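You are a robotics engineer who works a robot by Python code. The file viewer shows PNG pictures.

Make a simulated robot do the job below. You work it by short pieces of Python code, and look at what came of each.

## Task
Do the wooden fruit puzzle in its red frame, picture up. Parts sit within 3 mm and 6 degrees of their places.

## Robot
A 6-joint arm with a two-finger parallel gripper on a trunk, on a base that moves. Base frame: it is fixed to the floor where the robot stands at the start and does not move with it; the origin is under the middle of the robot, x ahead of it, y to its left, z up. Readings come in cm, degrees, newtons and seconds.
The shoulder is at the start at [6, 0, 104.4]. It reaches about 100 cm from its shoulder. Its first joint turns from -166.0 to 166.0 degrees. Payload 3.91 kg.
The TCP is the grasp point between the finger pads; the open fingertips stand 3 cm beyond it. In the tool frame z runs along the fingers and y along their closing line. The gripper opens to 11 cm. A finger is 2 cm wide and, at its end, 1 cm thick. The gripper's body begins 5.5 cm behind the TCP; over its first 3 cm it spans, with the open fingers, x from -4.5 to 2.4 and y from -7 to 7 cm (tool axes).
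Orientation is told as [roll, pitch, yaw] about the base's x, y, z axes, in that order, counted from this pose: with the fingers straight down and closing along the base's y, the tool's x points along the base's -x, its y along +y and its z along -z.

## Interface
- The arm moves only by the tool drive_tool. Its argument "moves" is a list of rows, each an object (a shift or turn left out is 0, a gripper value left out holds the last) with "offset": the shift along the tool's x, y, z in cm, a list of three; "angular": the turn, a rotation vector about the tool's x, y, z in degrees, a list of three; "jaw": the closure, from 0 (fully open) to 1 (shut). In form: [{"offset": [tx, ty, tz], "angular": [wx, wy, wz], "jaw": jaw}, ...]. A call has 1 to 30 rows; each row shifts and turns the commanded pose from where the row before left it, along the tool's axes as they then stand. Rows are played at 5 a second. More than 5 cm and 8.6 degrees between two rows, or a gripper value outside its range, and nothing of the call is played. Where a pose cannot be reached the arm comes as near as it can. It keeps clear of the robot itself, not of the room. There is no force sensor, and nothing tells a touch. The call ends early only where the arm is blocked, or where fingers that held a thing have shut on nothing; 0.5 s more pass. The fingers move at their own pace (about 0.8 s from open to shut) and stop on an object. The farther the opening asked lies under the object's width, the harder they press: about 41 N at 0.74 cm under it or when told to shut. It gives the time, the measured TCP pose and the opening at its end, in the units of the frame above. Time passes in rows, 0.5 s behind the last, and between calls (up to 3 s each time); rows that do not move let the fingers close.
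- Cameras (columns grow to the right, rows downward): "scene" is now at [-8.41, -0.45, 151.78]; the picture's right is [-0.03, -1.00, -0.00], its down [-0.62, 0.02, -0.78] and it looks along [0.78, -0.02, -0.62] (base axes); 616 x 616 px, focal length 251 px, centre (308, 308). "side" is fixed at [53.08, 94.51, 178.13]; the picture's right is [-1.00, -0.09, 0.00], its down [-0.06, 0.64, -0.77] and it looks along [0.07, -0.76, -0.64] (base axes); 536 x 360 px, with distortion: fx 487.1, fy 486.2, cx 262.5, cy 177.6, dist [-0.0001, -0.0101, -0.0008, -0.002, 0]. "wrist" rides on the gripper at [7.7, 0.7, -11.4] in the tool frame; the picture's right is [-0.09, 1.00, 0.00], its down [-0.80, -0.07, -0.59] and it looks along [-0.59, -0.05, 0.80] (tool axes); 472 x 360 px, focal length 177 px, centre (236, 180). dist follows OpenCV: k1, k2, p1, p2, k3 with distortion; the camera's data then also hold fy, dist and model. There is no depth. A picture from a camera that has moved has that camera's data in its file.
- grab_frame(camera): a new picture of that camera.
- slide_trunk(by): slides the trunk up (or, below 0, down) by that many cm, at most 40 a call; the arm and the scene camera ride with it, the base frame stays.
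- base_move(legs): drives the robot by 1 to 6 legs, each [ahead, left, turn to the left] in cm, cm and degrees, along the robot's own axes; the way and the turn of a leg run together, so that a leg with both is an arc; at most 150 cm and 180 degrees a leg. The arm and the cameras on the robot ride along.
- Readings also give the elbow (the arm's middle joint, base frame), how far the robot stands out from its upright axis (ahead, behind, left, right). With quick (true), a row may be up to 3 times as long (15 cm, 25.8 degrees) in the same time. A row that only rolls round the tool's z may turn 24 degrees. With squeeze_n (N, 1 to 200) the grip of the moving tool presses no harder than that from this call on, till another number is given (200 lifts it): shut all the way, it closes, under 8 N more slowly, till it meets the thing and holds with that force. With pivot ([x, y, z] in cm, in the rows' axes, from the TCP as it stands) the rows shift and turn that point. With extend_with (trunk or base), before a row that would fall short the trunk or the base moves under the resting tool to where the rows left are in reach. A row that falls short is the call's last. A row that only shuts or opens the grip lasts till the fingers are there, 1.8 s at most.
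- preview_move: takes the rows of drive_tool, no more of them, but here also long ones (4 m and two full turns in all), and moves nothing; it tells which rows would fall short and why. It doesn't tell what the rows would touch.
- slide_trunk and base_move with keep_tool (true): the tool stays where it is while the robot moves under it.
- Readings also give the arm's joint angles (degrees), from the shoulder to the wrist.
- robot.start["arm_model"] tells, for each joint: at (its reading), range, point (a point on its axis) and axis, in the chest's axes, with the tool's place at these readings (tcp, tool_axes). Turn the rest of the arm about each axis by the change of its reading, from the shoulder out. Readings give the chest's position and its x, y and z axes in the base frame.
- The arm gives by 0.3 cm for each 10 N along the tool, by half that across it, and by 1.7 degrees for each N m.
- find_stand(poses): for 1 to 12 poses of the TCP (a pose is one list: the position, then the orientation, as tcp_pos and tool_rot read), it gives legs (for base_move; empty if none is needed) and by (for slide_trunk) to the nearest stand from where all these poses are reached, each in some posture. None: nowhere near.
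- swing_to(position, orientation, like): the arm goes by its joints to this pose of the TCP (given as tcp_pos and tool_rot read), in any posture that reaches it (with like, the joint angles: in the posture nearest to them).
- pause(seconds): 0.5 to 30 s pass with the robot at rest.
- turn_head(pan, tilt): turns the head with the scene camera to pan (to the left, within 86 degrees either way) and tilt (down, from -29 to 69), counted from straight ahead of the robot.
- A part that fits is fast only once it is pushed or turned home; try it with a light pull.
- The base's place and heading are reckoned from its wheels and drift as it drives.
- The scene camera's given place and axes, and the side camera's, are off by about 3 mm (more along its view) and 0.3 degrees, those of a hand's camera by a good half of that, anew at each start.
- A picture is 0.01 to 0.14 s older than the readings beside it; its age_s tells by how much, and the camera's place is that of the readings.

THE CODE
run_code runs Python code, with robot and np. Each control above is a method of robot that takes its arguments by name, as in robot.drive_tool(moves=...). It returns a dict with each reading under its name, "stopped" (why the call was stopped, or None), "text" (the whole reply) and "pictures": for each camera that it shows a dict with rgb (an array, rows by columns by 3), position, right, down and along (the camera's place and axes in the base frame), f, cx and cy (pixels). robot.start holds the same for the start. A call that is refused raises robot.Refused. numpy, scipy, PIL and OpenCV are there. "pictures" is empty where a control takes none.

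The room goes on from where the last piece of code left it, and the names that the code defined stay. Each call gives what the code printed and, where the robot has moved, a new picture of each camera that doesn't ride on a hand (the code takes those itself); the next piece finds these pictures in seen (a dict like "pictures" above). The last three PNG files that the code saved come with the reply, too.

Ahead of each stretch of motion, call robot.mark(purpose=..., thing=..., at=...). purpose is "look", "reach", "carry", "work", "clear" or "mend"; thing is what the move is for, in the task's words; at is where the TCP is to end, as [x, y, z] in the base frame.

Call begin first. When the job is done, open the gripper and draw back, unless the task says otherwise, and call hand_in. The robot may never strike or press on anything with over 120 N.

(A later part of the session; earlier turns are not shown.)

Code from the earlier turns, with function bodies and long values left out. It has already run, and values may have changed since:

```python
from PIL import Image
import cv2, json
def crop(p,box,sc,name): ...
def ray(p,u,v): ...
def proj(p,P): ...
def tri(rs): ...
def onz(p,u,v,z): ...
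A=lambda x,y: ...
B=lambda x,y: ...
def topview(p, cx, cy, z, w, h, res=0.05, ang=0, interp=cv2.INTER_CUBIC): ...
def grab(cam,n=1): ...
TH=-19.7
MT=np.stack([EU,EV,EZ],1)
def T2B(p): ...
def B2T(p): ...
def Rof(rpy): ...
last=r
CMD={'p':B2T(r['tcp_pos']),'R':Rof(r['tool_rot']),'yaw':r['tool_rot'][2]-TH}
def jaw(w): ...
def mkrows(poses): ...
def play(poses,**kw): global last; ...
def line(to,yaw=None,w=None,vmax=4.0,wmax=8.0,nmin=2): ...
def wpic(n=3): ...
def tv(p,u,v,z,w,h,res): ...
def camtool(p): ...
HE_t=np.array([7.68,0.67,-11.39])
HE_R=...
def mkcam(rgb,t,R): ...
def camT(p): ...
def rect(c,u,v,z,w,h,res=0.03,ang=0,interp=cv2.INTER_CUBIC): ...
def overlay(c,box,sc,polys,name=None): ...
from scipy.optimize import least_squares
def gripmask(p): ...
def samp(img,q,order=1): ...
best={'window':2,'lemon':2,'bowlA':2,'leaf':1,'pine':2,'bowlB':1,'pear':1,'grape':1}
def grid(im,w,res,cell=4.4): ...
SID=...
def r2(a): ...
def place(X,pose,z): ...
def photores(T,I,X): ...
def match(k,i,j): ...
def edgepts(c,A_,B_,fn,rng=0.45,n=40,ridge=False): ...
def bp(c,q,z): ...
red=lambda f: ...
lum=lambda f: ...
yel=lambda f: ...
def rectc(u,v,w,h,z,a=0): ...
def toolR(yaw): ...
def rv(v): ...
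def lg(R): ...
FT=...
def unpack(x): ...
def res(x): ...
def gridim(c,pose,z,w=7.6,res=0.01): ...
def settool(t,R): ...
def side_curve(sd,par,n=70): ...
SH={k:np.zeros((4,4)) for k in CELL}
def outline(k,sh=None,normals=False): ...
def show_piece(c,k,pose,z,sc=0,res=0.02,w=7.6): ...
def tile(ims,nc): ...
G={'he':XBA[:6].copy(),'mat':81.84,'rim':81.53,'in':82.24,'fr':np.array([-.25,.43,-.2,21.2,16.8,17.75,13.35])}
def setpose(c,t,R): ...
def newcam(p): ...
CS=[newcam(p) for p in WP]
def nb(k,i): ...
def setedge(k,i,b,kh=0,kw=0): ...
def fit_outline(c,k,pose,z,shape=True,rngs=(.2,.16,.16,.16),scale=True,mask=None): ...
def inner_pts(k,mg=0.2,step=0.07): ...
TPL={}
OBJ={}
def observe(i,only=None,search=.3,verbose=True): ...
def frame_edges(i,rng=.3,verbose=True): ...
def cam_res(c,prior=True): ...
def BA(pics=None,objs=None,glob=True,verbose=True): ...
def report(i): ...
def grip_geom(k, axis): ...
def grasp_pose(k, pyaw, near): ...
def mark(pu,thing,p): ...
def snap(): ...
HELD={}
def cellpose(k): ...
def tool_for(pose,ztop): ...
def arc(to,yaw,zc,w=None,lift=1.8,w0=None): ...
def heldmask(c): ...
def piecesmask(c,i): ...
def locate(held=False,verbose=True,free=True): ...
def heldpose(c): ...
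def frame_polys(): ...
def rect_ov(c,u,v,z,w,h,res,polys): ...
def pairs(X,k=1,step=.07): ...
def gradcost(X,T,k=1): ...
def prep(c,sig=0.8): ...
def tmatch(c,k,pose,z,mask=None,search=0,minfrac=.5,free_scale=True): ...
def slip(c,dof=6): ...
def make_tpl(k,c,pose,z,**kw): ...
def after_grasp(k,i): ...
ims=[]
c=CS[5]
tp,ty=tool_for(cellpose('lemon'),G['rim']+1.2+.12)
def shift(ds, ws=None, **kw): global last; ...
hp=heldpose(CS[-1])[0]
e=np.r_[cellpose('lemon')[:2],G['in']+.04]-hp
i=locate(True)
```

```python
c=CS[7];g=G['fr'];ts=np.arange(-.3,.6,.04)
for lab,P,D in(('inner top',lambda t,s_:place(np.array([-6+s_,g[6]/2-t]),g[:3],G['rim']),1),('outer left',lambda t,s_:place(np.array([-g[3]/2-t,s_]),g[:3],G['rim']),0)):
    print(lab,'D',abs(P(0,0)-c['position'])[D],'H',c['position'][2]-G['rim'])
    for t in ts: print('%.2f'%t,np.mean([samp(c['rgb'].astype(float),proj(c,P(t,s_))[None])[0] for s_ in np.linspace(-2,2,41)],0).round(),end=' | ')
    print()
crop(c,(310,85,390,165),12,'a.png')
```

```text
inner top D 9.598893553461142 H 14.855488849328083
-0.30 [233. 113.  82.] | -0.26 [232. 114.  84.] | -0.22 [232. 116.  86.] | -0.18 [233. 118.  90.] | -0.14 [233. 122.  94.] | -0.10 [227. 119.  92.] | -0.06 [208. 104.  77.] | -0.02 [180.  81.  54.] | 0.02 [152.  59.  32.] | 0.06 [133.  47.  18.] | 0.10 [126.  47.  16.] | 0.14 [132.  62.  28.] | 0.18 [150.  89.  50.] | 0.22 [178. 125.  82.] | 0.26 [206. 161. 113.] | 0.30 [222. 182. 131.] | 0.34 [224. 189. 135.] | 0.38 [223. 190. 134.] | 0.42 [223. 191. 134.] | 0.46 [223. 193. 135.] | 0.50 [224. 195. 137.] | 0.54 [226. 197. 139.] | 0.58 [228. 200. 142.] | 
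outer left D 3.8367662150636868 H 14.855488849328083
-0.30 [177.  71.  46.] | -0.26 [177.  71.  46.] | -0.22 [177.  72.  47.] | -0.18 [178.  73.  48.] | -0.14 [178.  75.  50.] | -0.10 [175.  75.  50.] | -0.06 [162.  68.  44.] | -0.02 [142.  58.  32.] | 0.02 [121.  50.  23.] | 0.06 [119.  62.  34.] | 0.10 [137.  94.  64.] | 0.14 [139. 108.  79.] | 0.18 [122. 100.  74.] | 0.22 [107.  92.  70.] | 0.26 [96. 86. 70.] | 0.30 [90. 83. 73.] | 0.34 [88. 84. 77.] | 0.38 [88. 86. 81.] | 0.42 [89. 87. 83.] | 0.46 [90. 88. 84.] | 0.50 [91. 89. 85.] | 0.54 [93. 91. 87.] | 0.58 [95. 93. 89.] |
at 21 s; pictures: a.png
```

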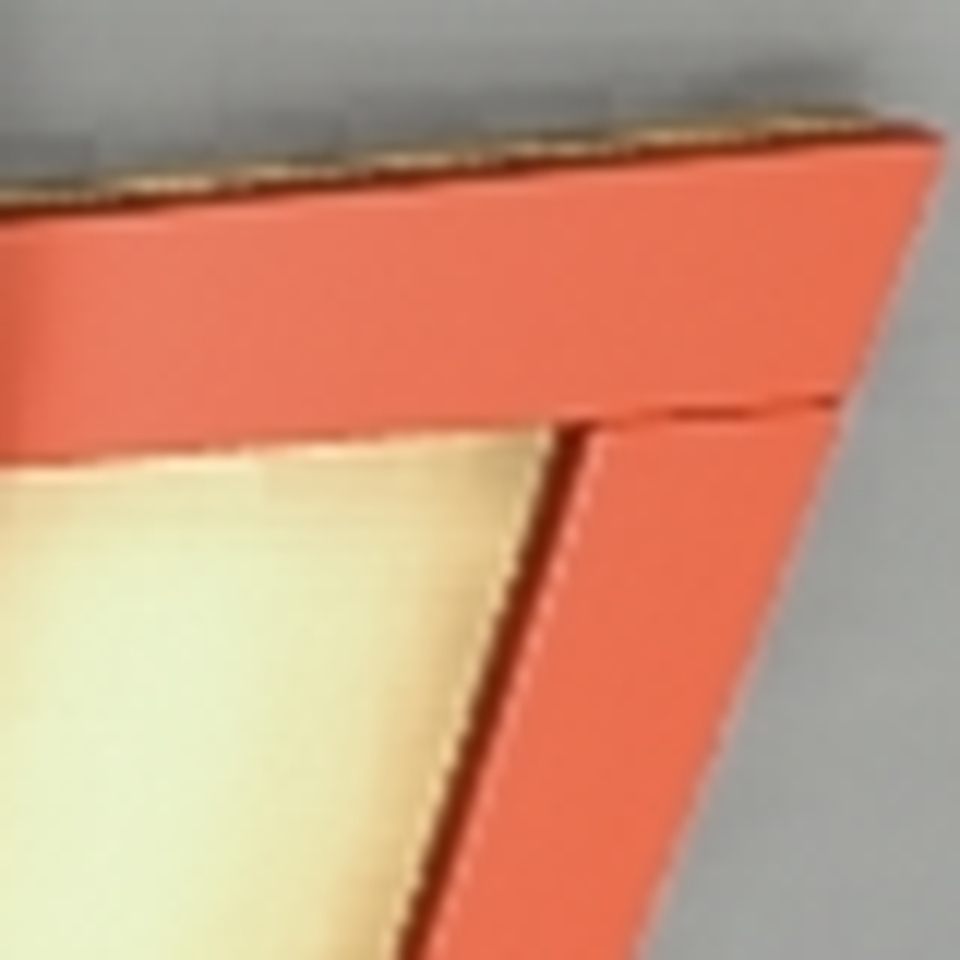

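```python
G['in']=82.5
def released(k):
    p,a,_=heldpose(CS[-1]);OBJ[k+'P']={'k':k,'pose':np.r_[p[:2],a],'lvl':'in','from':len(CS),'to':999}
def placed_report():
    for n,o in OBJ.items():
        if o['lvl']=='in' and o['to']==999: print('   ',n,'off',o['pose']-cellpose(o['k']))
def show_frame(i,res=.02,ov=False):
    return rect_ov(CS[i],-.23,.35,G['in'],23,19,res,[place(outline(o['k']),o['pose'],0) for o in OBJ.values() if ov and o['lvl']=='in' and o['from']<=i<=o['to']])
released('lemon')
p=CMD['p'].copy();y=CMD['yaw']
mark('clear','puzzle piece with the lemon',p+[0,0,2.5])
shift([np.zeros(3),np.array([0,0,.8]),np.array([0,0,1.7])],[6.4,None,None])
i=locate();placed_report()
crop(CS[i],(0,0,472,240),3,'a.png');Image.fromarray(show_frame(i)).save('b.png')
```

```text
t 23.4 cmd [-6.96 -3.48 87.55] meas [-7.03 -3.5  87.33] [-0.2, 0.2] -90.6 w 6.36 stopped None J [-12.2, 40.7, 0.0, 104.4, 0.5, 35.0, 102.6]
  8 bowlB [ 0.023  0.004 -0.228] sc 0.015 err 0.08 frac 1.00 
  8 pear [ 0.185  0.087 -0.293] sc -0.004 err 0.20 frac 0.68 
  8 grape [ 0.145  0.131 -0.222] sc 0.001 err 0.20 frac 0.87 
  8 lemonP [ 0.037 -0.232  0.656] sc 0.003 err 0.15 frac 1.00 
  edge 8 o T 12 -0.144 0.014
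  edge 8 i L 10 -0.016 0.021
pic 8 t [-7.161 -3.251 87.73 ] t-cmd [-0.199  0.234  0.182] rot-cmd [-1.275  0.414  0.038] t-read [-0.136  0.255  0.394] r-read [-1.114  0.186  0.074] rms 2.02
    lemonP off [ 0.164 -0.215  1.126]
at 23 s; pictures: scene, side, a.png, b.png
```

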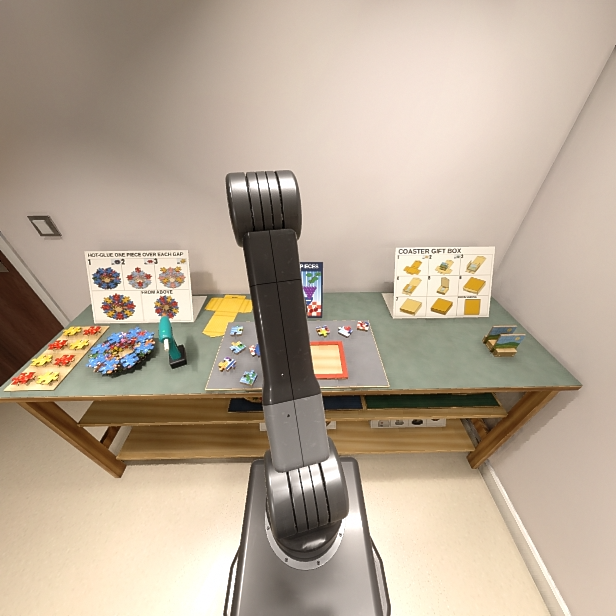

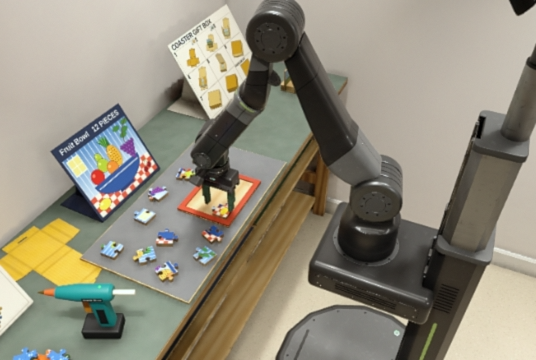

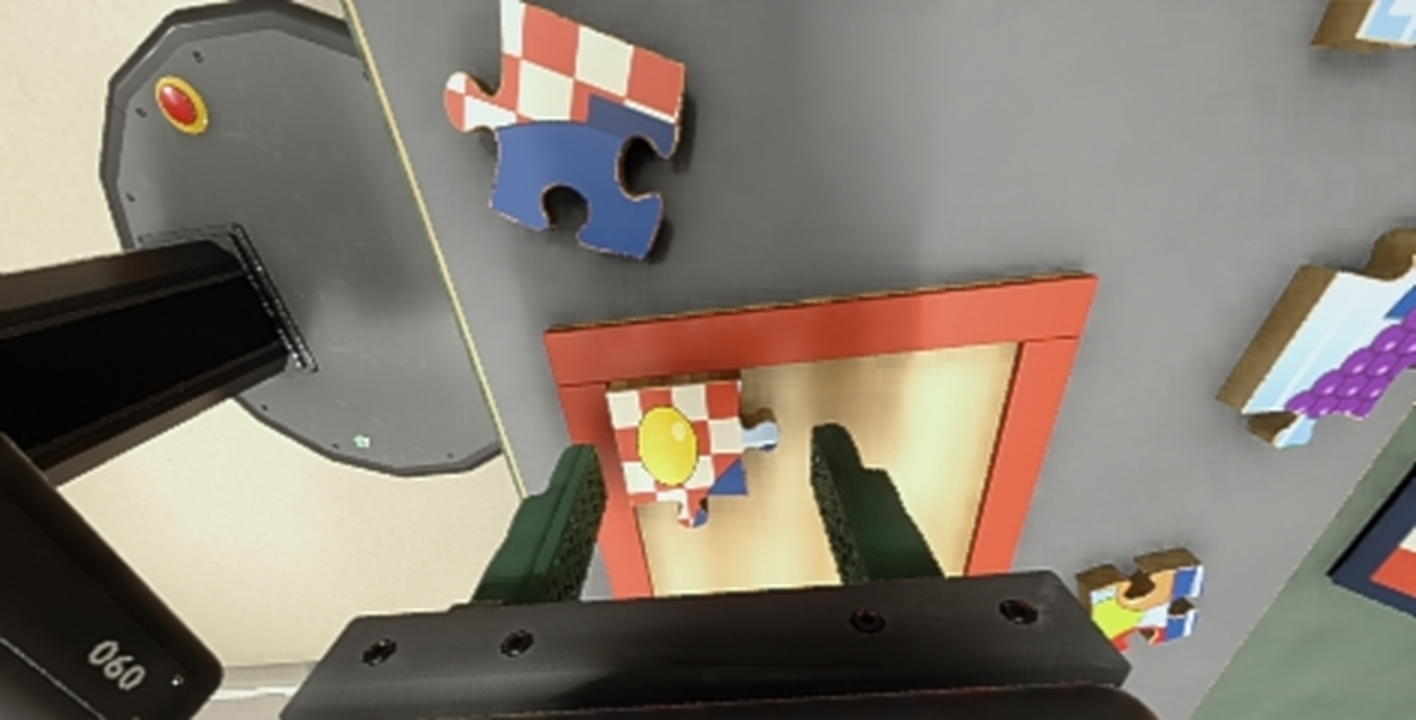

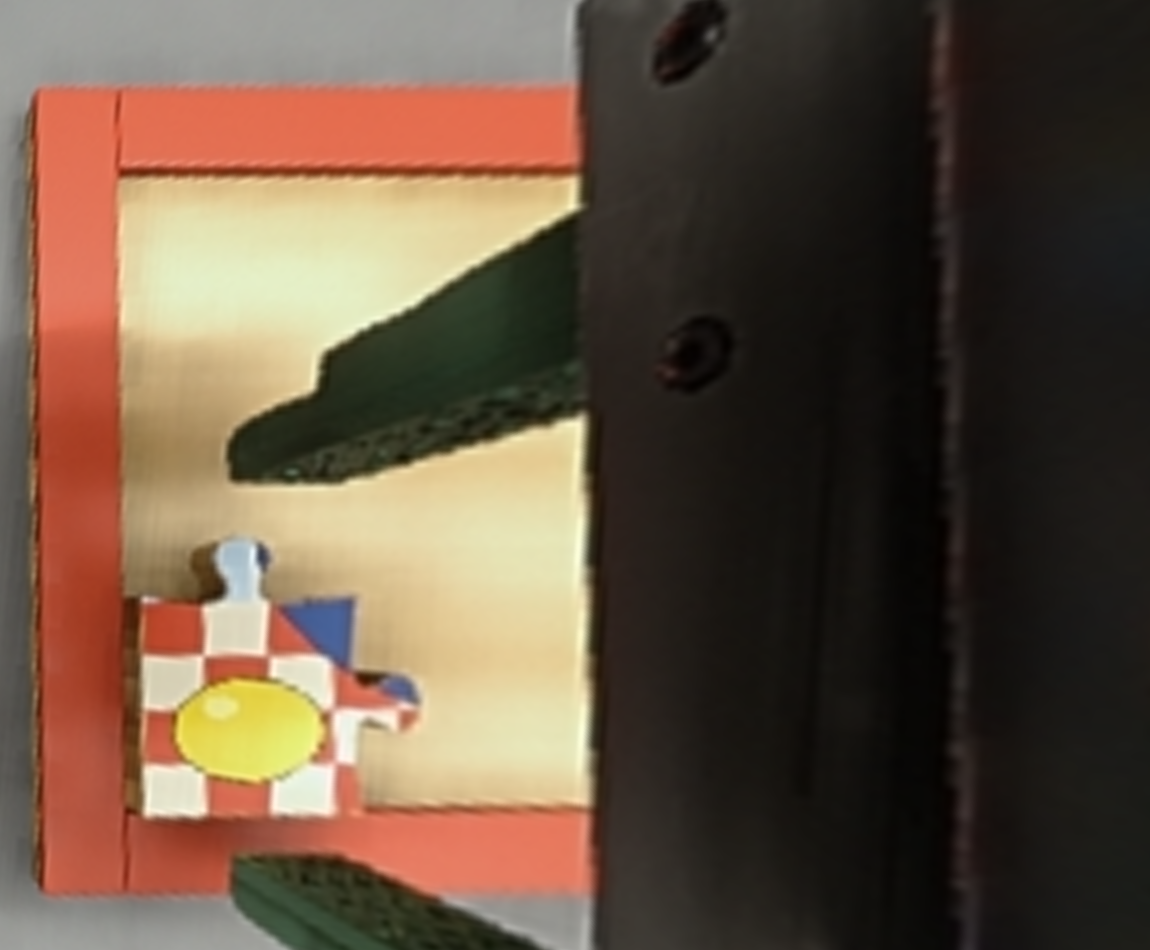

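```python
def BA(pics=None,objs=None,glob=True,verbose=True):
    pics=list(range(len(CS))) if pics is None else list(pics)
    objs=[n for n in OBJ if any(n in CS[i]['obs'] for i in pics)] if objs is None else objs
    use=[i for i in range(len(CS)) if glob or i in pics or any(n in CS[i]['obs'] for n in objs)]
    ng=16 if glob else 0;N=ng+3*len(objs)+6*len(pics)
    def getg(): return np.r_[G['he'],G['mat'],G['rim'],G['in'],G['fr']]
    def setg(v):
        G.update({'he':v[:6].copy(),'mat':float(v[6]),'rim':float(v[7]),'in':float(v[8]),'fr':v[9:].copy()})
        for i in use: setpose(CS[i],CS[i]['t'],CS[i]['R'])
    def gres():
        cam=mkcam(None,HE_t+G['he'][:3],rv(G['he'][3:])@HE_R)
        return np.concatenate([G['he']/.18,[(G['in']-G['mat']-.6)/.05,(G['in']-G['rim']-.8)/.05,(G['fr'][5]-17.7)/.1,(G['fr'][3]-G['fr'][5]-G['fr'][4]+G['fr'][6])/.01,(G['fr'][3]-G['fr'][4]-4.4)/.02]]+[(proj(cam,P)-q)/.4 for P,q in FT])
    for it in range(7):
        r0={i:cam_res(CS[i]) for i in use};r0['g']=gres();J={i:np.zeros((len(v),N)) for i,v in r0.items()};h=1e-4
        if glob:
            v=getg()
            for a in range(ng):
                v2=v.copy();v2[a]+=h;setg(v2)
                for i in use:J[i][:,a]=(cam_res(CS[i])-r0[i])/h
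                J['g'][:,a]=(gres()-r0['g'])/h
            setg(v)
        for j,n in enumerate(objs):
            p0=OBJ[n]['pose'].copy()
            for a in range(3):
                OBJ[n]['pose']=p0+h*np.eye(3)[a]
                for i in use:
                    if n in CS[i]['obs']:J[i][:,ng+3*j+a]=(cam_res(CS[i])-r0[i])/h
            OBJ[n]['pose']=p0
        o0=ng+3*len(objs)
        for j,i in enumerate(pics):
            c=CS[i];t,R=c['t'].copy(),c['R'].copy()
            for a in range(6):
                d=h*np.eye(6)[a];setpose(c,t+d[:3],rv(d[3:])@R);J[i][:,o0+6*j+a]=(cam_res(c)-r0[i])/h
            setpose(c,t,R)
        Jm=np.vstack(list(J.values()));rr=np.concatenate(list(r0.values()));pri=np.concatenate([np.arange(len(v))<6 for v in r0.values()])
        w=np.ones(len(rr)) if it==0 else 1/np.sqrt(1+(rr/2)**2) if it<3 else 1/(1+(rr/3)**2);w[pri]=1
        Hm=Jm.T@(Jm*w[:,None])+1e-6*np.eye(N);dx=-np.linalg.solve(Hm,Jm.T@(w*rr))
        if glob:setg(getg()+dx[:ng])
        for j,n in enumerate(objs):OBJ[n]['pose']=OBJ[n]['pose']+dx[ng+3*j:ng+3*j+3]
        for j,i in enumerate(pics):
            d=dx[o0+6*j:o0+6*j+6];setpose(CS[i],CS[i]['t']+d[:3],rv(d[3:])@CS[i]['R'])
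        if it>0 and abs(dx).max()<3e-3:break
    if glob and verbose:
        Cv=np.linalg.inv(Hm);sd=np.sqrt(np.diag(Cv));print('G',{k:np.round(v,3) for k,v in G.items()},'sd(mat-rim) %.3f sd(in-rim) %.3f'%(np.sqrt(Cv[6,6]+Cv[7,7]-2*Cv[6,7]),np.sqrt(Cv[8,8]+Cv[7,7]-2*Cv[8,7])),'rms %.2f'%np.sqrt(np.mean(rr**2)))
def relocate(i,held=False,verbose=True):
    c=CS[i];setpose(c,c['t0'],c['R0'])
    if held: c['wmask']=c['mask']*heldmask(c);print('slip6',*slip(c),'slip3',slip(c,3)[0])
    c['pmask']=piecesmask(c,i);fresh=[n for n,o in OBJ.items() if o['from']==i]
    observe(i,verbose=False);frame_edges(i,.45,False);BA([i],[n for n in fresh if n in c['obs']],False);c['pmask']=piecesmask(c,i);observe(i,search=0.15,verbose=verbose);frame_edges(i,.25,verbose);BA([i],None,False);report(i);return i
def locate(held=False,verbose=True):
    i=relocate(snap(),held,verbose);settool(CS[i]['t'],CS[i]['R']);return i
OBJ['lemonP']['pose']=cellpose('lemon')
relocate(8);settool(CS[8]['t'],CS[8]['R']);placed_report()
print(fit_outline(CS[8],'lemon',OBJ['lemonP']['pose'],G['in'],shape=False)[0]-cellpose('lemon'))
Image.fromarray(rect(CS[8],-6.8,-4,G['in'],9,9,.01)).save('a.png')
```

```text
8 bowlB [ 0.029  0.006 -0.014] sc 0.020 err 0.08 frac 1.00 
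  8 pear [ 0.051  0.093 -0.162] sc -0.010 err 0.20 frac 0.69 
  8 grape [0.056 0.111 0.129] sc -0.004 err 0.20 frac 0.87 
  8 lemonP [-0.    -0.    -0.006] sc 0.004 err 0.15 frac 1.00 
  edge 8 o T 12 -0.124 0.017
  edge 8 i L 10 -0.034 0.031
pic 8 t [-7.16  -3.341 87.608] t-cmd [-0.197  0.144  0.06 ] rot-cmd [-0.418  0.559  0.208] t-read [-0.134  0.166  0.273] r-read [-0.257  0.33   0.243] rms 4.88
    lemonP off [ 0.088 -0.21   1.15 ]
[ 0.073 -0.247  1.262]
at 23 s; pictures: a.png
```

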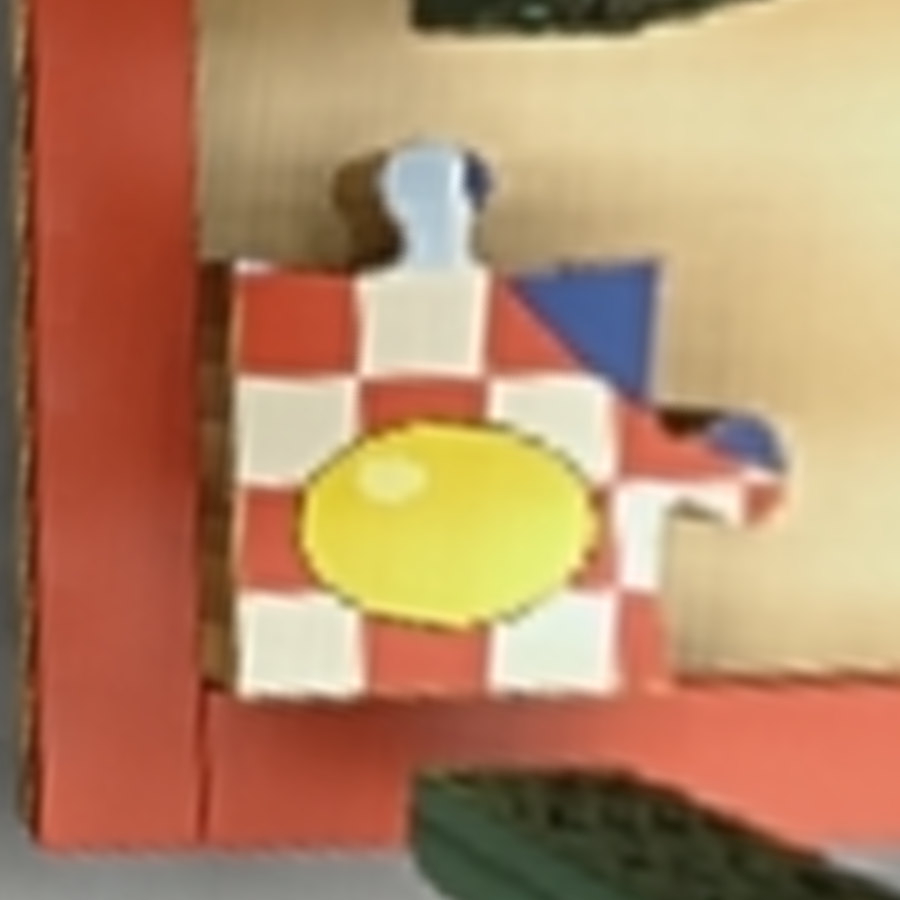

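```python
def fit_frame(i):
    c=CS[i];g=G['fr']
    def f(x): return np.concatenate([(((bp(c,q,G['rim'])[:,:2]-x[:2])@r2(x[2]+90*e))[:,0]-g[3+2*io+e%2]/2)/.02 for io,e,q in c['ed']])
    so=least_squares(f,g[:3]);return so.x,np.sqrt(np.mean(so.fun**2))
g0=G['fr'].copy()
for j in(5,6,7,8):
    c=CS[j];ed=c['ed'];t,R=c['t'],c['R'];c['ed']=[];BA([j],['lemonP'] if j==8 else [],False);report(j);frame_edges(j,.7,False);x,e=fit_frame(j);G['fr'][:3]=x;frame_edges(j,.25,True);x,e=fit_frame(j);G['fr'][:3]=x;print('frame',x,e)
    if j==8:
        placed_report();Image.fromarray(rect_ov(c,-5,.4,G['rim'],14,19,.02,frame_polys())).save('a.png');FR8=x
    else: c['ed']=ed;setpose(c,t,R)
    G['fr']=g0.copy()
ims=[]
for p in (CS[3],CS[7],CS[8]):
    c=mkcam(np.clip(255*(p['rgb']/255.)**0.6,0,255).astype(np.uint8),HE_t+G['he'][:3],rv(G['he'][3:])@HE_R);h=p['w']/2
    ims.append(overlay(c,(170,130,300,180),9,[np.array([[1,sg*h,3],[-1,sg*h,3],[-1,sg*h,0],[1,sg*h,0]]) for sg in(1,-1)]+[np.array([[1,sg*h,3],[1,sg*(h+1),3]]) for sg in(1,-1)]))
Image.fromarray(np.vstack(ims)).save('b.png')
```

```text
pic 5 t [-7.042 -3.251 85.686] t-cmd [ 0.043  0.136 -0.14 ] rot-cmd [ 0.283 -0.103  0.194] t-read [-0.17   0.148  0.028] r-read [ 0.047 -0.027  0.017] rms 0.17
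  edge 5 o T 10 0.014 0.012
  edge 5 o B 4 0.005 0.003
  edge 5 i L 10 -0.003 0.011
frame [-0.243  0.357 -0.244] 0.517392232646366
pic 6 t [-6.929 -3.412 85.47 ] t-cmd [0.066 0.023 0.028] rot-cmd [0.166 0.441 0.102] t-read [-0.123  0.172 -0.053] r-read [ 0.057 -0.031  0.023] rms 0.21
  edge 6 o T 10 0.013 0.011
  edge 6 o B 3 0.019 0.001
  edge 6 i L 10 -0.000 0.007
frame [-0.227  0.372 -0.207] 0.6416183651728952
pic 7 t [-6.98  -3.507 84.994] t-cmd [-0.001 -0.063  0.209] rot-cmd [-0.14   0.321  0.055] t-read [-0.109  0.013 -0.019] r-read [-0.07   0.067  0.046] rms 0.21
  edge 7 o T 10 0.001 0.005
  edge 7 o B 3 -0.024 0.004
  edge 7 i L 10 0.001 0.004
frame [-0.281  0.311 -0.414] 0.4011886582180424
pic 8 t [-7.217 -3.471 87.342] t-cmd [-0.255  0.014 -0.206] rot-cmd [-0.163  0.247  0.05 ] t-read [-0.192  0.035  0.006] r-read [-0.001  0.018  0.085] rms 0.30
  edge 8 o T 12 0.009 0.009
  edge 8 o B 3 0.028 0.000
  edge 8 i L 10 -0.004 0.004
frame [-0.331  0.118  0.371] 0.6728772819370911
    lemonP off [-0.026  0.011  0.272]
at 23 s; pictures: a.png, b.png
```

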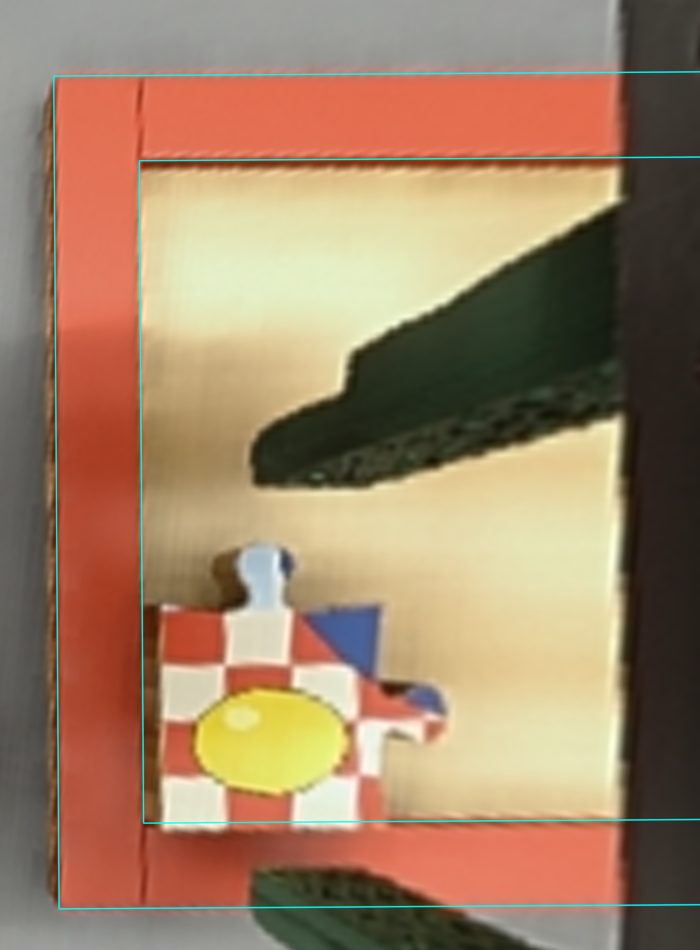

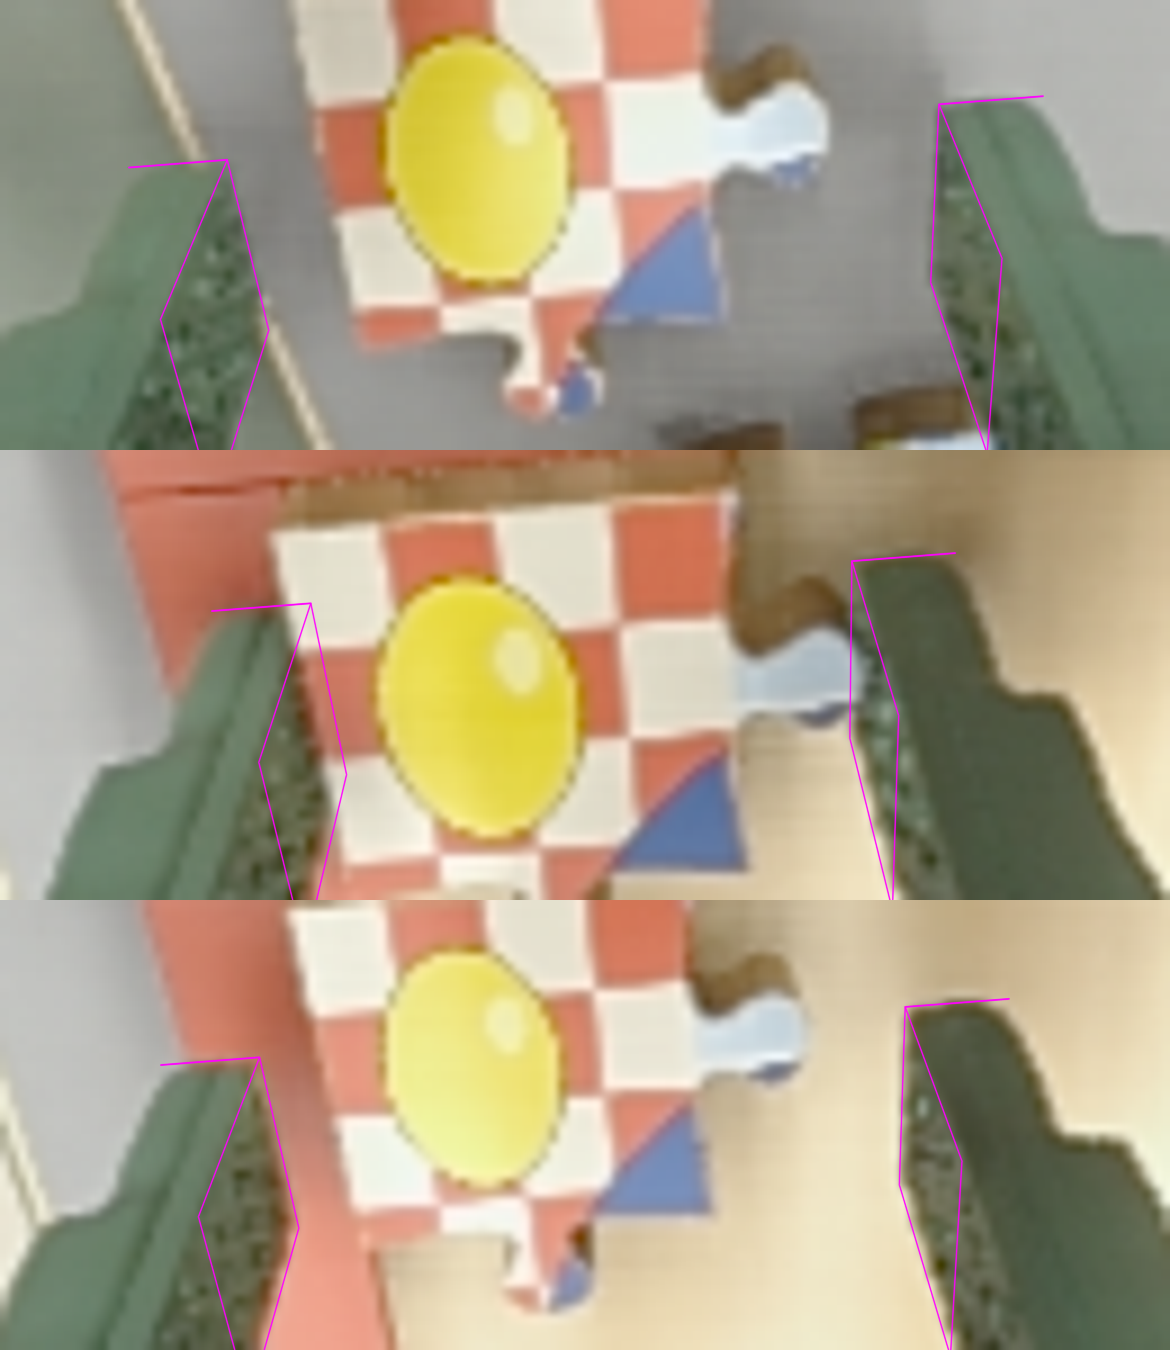

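```python
OBJ['F0']={'k':None,'pose':g0[:3].copy(),'lvl':'rim','from':-2,'to':-1};OBJ['F1']={'k':None,'pose':FR8.copy(),'lvl':'rim','from':-2,'to':-1}
CUR={'F':'F1'}
for j,c in enumerate(CS): c['F']='F0' if j<8 else 'F1'
CS[7]['ed']=[]
def cam_res(c,prior=True):
    o=[(c['t']-c['t0'])/.1,lg(c['R']@c['R0'].T)/.07]
    for n,m in c['obs'].items():
        ob=OBJ[n];e=proj(c,place(m['X'],ob['pose'],G[ob['lvl']]))-m['q'];mu=e.mean(0);o+=[mu/.1,(e-mu).ravel()/.2]
    g=G['fr'];fp=OBJ[c.get('F',CUR['F'])]['pose']
    for io,e,q in c['ed']:
        Y=(bp(c,q,G['rim'])[:,:2]-fp[:2])@r2(fp[2]+90*e);o.append((Y[:,0]-g[3+2*io+e%2]/2)/.022)
    return np.concatenate(o)
_BA=BA
def BA(pics=None,objs=None,glob=True,verbose=True):
    pp=list(range(len(CS))) if pics is None else list(pics)
    if objs is None: objs=[n for n in OBJ if any(n in CS[i]['obs'] or (CS[i]['F']==n and CS[i]['ed']) for i in pp)]
    _BA(pp,objs,glob,verbose);G['fr'][:3]=OBJ[CUR['F']]['pose']
def snap():
    c=newcam(wpic());c['F']=CUR['F'];CS.append(c);return len(CS)-1
G['fr'][:3]=FR8;BA();placed_report();print(G['fr'])
for j in range(9): report(j)
DEPTH=.36
LABEL={'window':'puzzle piece with the window','peartop':'puzzle piece with the pear top','pinetop':'puzzle piece with the pineapple top','leaf':'puzzle piece with the leaves','apple':'puzzle piece with the apple','pear':'puzzle piece with the pear','pine':'puzzle piece with the pineapple','grape':'puzzle piece with the grapes','lemon':'puzzle piece with the lemon','bowlA':'left bowl puzzle piece','bowlB':'right bowl puzzle piece','cherry':'puzzle piece with the cherries'}
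def pregrasp(k,pyaw,near,lift=0,zc=88.5,up=2.0,w0=None):
    gp,gy,span=grasp_pose(k,pyaw,near);mark('reach',LABEL[k],gp);CUR.update(k=k,pyaw=pyaw,near=gy)
    ps=arc(gp+[0,0,up],gy,zc,span+1.4,lift=lift,w0=w0);pv=robot.preview_move(moves=mkrows(ps))['text']
    assert 'every row' in pv,pv
    play(ps);i=locate();placed_report();crop(CS[i],(0,0,472,240),3,'a.png');return i
settool(CS[8]['t'],CS[8]['R'])
i=pregrasp('bowlA',90,25)
```

```text
G {'he': array([ 0.094,  0.099, -0.067,  0.074,  0.005, -0.182]), 'mat': np.float64(81.931), 'rim': np.float64(81.726), 'in': np.float64(82.515), 'fr': array([-0.331,  0.118,  0.371, 21.07 , 16.657, 17.674, 13.25 ])} sd(mat-rim) 0.019 sd(in-rim) 0.035 rms 0.41
    lemonP off [-0.005  0.017  0.29 ]
[-0.331  0.118  0.371 21.07  16.657 17.674 13.25 ]
pic 0 t [  7.695   0.676 100.958] t-cmd [-0.305 -0.324 -0.042] rot-cmd [-0.148 -0.04  -0.062] t-read [ 0.006 -0.086  0.075] r-read [ 0.037 -0.026  0.05 ] rms 0.44
pic 1 t [-12.386   9.718  95.502] t-cmd [-0.386 -0.282  0.002] rot-cmd [-0.306  0.051  0.271] t-read [-0.04  -0.032  0.011] r-read [-0.009 -0.023 -0.057] rms 0.47
pic 2 t [-23.295  14.499  89.57 ] t-cmd [-0.095 -0.001  0.07 ] rot-cmd [-0.192 -0.208  0.208] t-read [ 0.022 -0.041  0.   ] r-read [ 0.003 -0.02   0.013] rms 0.16
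pic 3 t [-24.683  17.027  86.256] t-cmd [-0.103 -0.173 -0.044] rot-cmd [-0.033 -0.019 -0.305] t-read [ 0.068  0.071 -0.028] r-read [-0.007 -0.012 -0.056] rms 0.13
pic 4 t [-24.544  17.111  84.351] t-cmd [-0.029 -0.076  0.033] rot-cmd [-0.055 -0.028 -0.039] t-read [-0.034  0.047 -0.027] r-read [ 0.014 -0.014  0.019] rms 0.17
pic 5 t [-7.002 -3.253 85.698] t-cmd [ 0.083  0.134 -0.129] rot-cmd [ 0.267 -0.084  0.17 ] t-read [-0.13   0.146  0.039] r-read [ 0.031 -0.009 -0.007] rms 0.32
pic 6 t [-6.896 -3.42  85.466] t-cmd [0.099 0.015 0.025] rot-cmd [0.163 0.413 0.079] t-read [-0.09   0.164 -0.057] r-read [ 0.053 -0.059  0.   ] rms 0.27
pic 7 t [-6.948 -3.516 84.992] t-cmd [ 0.032 -0.072  0.206] rot-cmd [-0.118  0.296  0.034] t-read [-0.077  0.004 -0.022] r-read [-0.048  0.043  0.024] rms 0.32
pic 8 t [-7.184 -3.473 87.343] t-cmd [-0.221  0.012 -0.205] rot-cmd [-0.159  0.228  0.027] t-read [-0.158  0.033  0.007] r-read [ 0.003 -0.001  0.062] rms 0.34
t 27.5 rows 16 cmd [-21.71   5.09  86.57] 25.3 meas [-21.51   5.15  86.44] [0.0, 0.2] 24.9 w 6.86 stopped None J [-25.6, 50.1, 0.0, 84.1, 0.1, 45.9, 0.9]
  9 bowlA [0.007 0.007 0.111] sc 0.000 err 0.19 frac 1.00 
  9 pine [-0.001 -0.007  0.327] sc 0.001 err 0.22 frac 1.00 
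  9 grape [ 0.021  0.049 -0.04 ] sc 0.002 err 0.18 frac 0.93 
  edge 9 o T 11 -0.004 0.005
  edge 9 i L 9 -0.008 0.003
pic 9 t [-21.537   4.93   86.54 ] t-cmd [ 0.171 -0.163 -0.031] rot-cmd [-0.365 -0.039 -0.346] t-read [-0.01  -0.101 -0.021] r-read [-0.153 -0.001  0.073] rms 0.44
    lemonP off [-0.005  0.017  0.29 ]
at 28 s; pictures: scene, side, a.png
```

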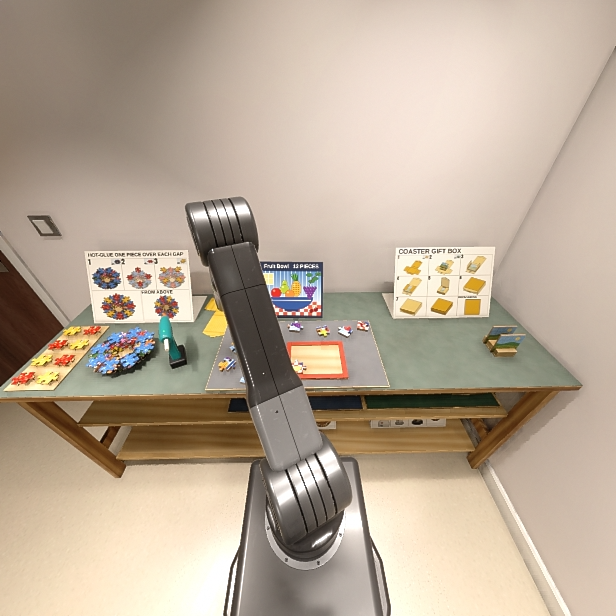

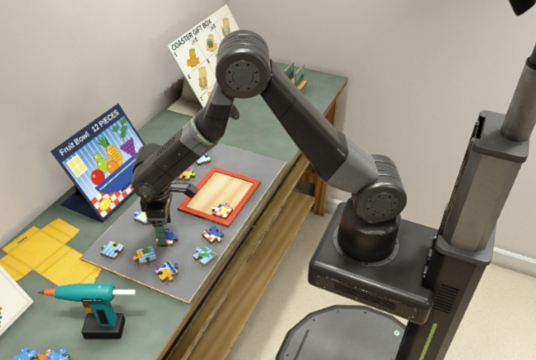

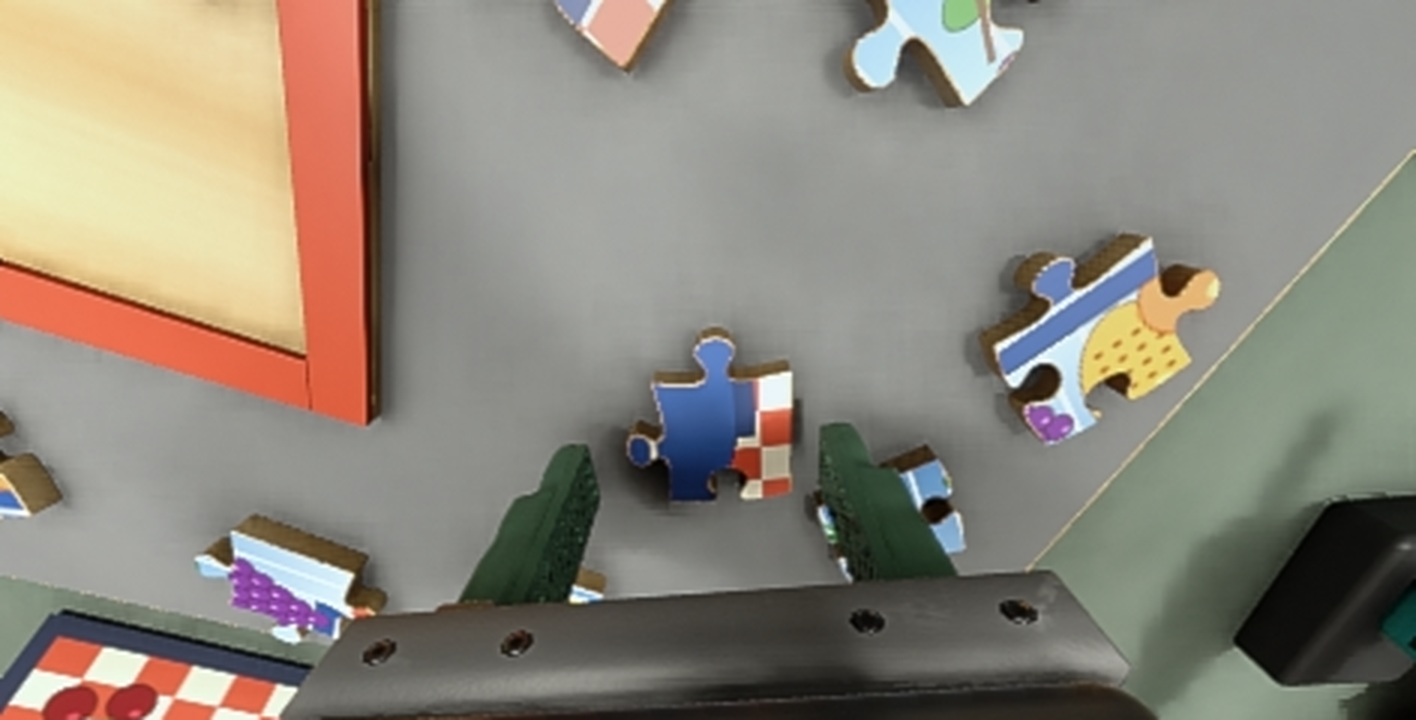

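```python
def finger_clear(k,gp,gy,w):
    P=np.array([[x,sg*y,0] for x in np.linspace(-1,1,9) for y in np.linspace(w/2,w/2+1,5) for sg in(1,-1)])@toolR(gy).T+gp;out=[]
    for n,o in OBJ.items():
        if o['to']==999 and n!=k: out.append((np.linalg.norm(place(outline(o['k']),o['pose'],0)[:,None,:2]-P[None,:,:2],axis=-1).min().round(2),n))
    Y=abs((P[:,:2]-G['fr'][:2])@r2(G['fr'][2]))-G['fr'][3:5]/2;out.append((Y.max(1).min().round(2),'frame'))
    return sorted(out)[:2]
def grasp():
    k=CUR['k'];gp,gy,span=grasp_pose(k,CUR['pyaw'],CUR['near']);fc=finger_clear(k,gp,gy,last['gripper_width']);print('span',span,fc);assert fc[0][0]>.2
    assert k in CS[-1]['obs']
    mark('reach',LABEL[k],gp)
    play(line(gp,gy,None,vmax=1)+[list(gp)+[gy,0]],squeeze_n=15)
    i=snap();CS[i]['pmask']=piecesmask(CS[i],i);observe(i,verbose=False);im=after_grasp(k,i);HELD['pyaw']=CUR['pyaw'];settool(CS[i]['t'],CS[i]['R'])
    Image.fromarray(im).save('c.png');assert abs(last['gripper_width']-span+.12)<.25
def carry(gap=.4):
    k=HELD['k'];tp,ty=tool_for(cellpose(k),G['in']+1.2+gap)
    mark('carry',LABEL[k],tool_for(cellpose(k),G['in'])[0])
    ps=arc(tp,ty,88.3,lift=2.2);pv=robot.preview_move(moves=mkrows(ps))['text'];assert 'every row' in pv,pv
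    play(ps);return look_held()
def look_held():
    i=locate(True);p,a,rr=heldpose(CS[i]);print('HELD off',np.r_[p[:2],a]-cellpose(HELD['k']),'top above seat %.2f'%(p[2]-G['in']),'tilt',rr[:2]);placed_report()
    crop(CS[i],(0,0,472,240),3,'a.png');Image.fromarray(show_frame(i)).save('b.png');return i
grasp();i=carry()
```

```text
span 5.455508024808212 [(np.float64(1.36), 'pinetop'), (np.float64(4.49), 'pine')]
t 30.3 rows 3 cmd [-21.71   5.09  84.57] 25.3 meas [-21.77   5.17  84.67] [-0.4, -0.6] 25.4 w 5.38 stopped None J [-25.8, 52.2, 0.0, 84.3, -0.5, 42.8, 1.0]
pic 10 t [-21.667   5.144  84.572] t-cmd [0.04  0.05  0.001] rot-cmd [ 0.496 -0.008  0.184] t-read [ 0.055 -0.094 -0.069] r-read [-0.166  0.041  0.058] rms 0.67
held tpl [0.085 0.051 0.039] 0.21 outline [ 0.101 -0.012 -0.205] sc 0.0084 e 0.018
in tool [0.207 0.538 2.638]
t 33.3 rows 12 cmd [-2.72 -3.76 86.75] 90.6 meas [-2.77 -3.75 86.77] [0.3, 0.1] 90.5 w 5.38 stopped None J [-6.3, 41.2, 0.0, 104.8, -0.1, 34.3, -83.9]
slip6 [-0.008 -0.002 -0.003  0.467  0.148 -0.052] 0.31 slip3 [-0.002 -0.001 -0.     0.     0.     0.002]
  11 pear [0.006 0.048 0.069] sc 0.000 err 0.17 frac 0.86 
  11 grape [-0.043  0.038 -0.105] sc -0.000 err 0.21 frac 1.00 
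  11 lemonP [-0.046  0.001  0.151] sc -0.012 err 0.17 frac 0.57 
  edge 11 o T 21 -0.010 0.006
  edge 11 o B 11 -0.012 0.009
pic 11 t [-2.598 -3.599 86.851] t-cmd [0.117 0.161 0.098] rot-cmd [-0.508 -0.21   0.045] t-read [0.13  0.082 0.026] r-read [-0.159 -0.154  0.103] rms 0.85
HELD off [0.127 0.138 0.051] top above seat 1.70 tilt [-0.724 -0.655]
    lemonP off [-0.018  0.016  0.384]
at 33 s; pictures: scene, side, c.png, a.png, b.png
```

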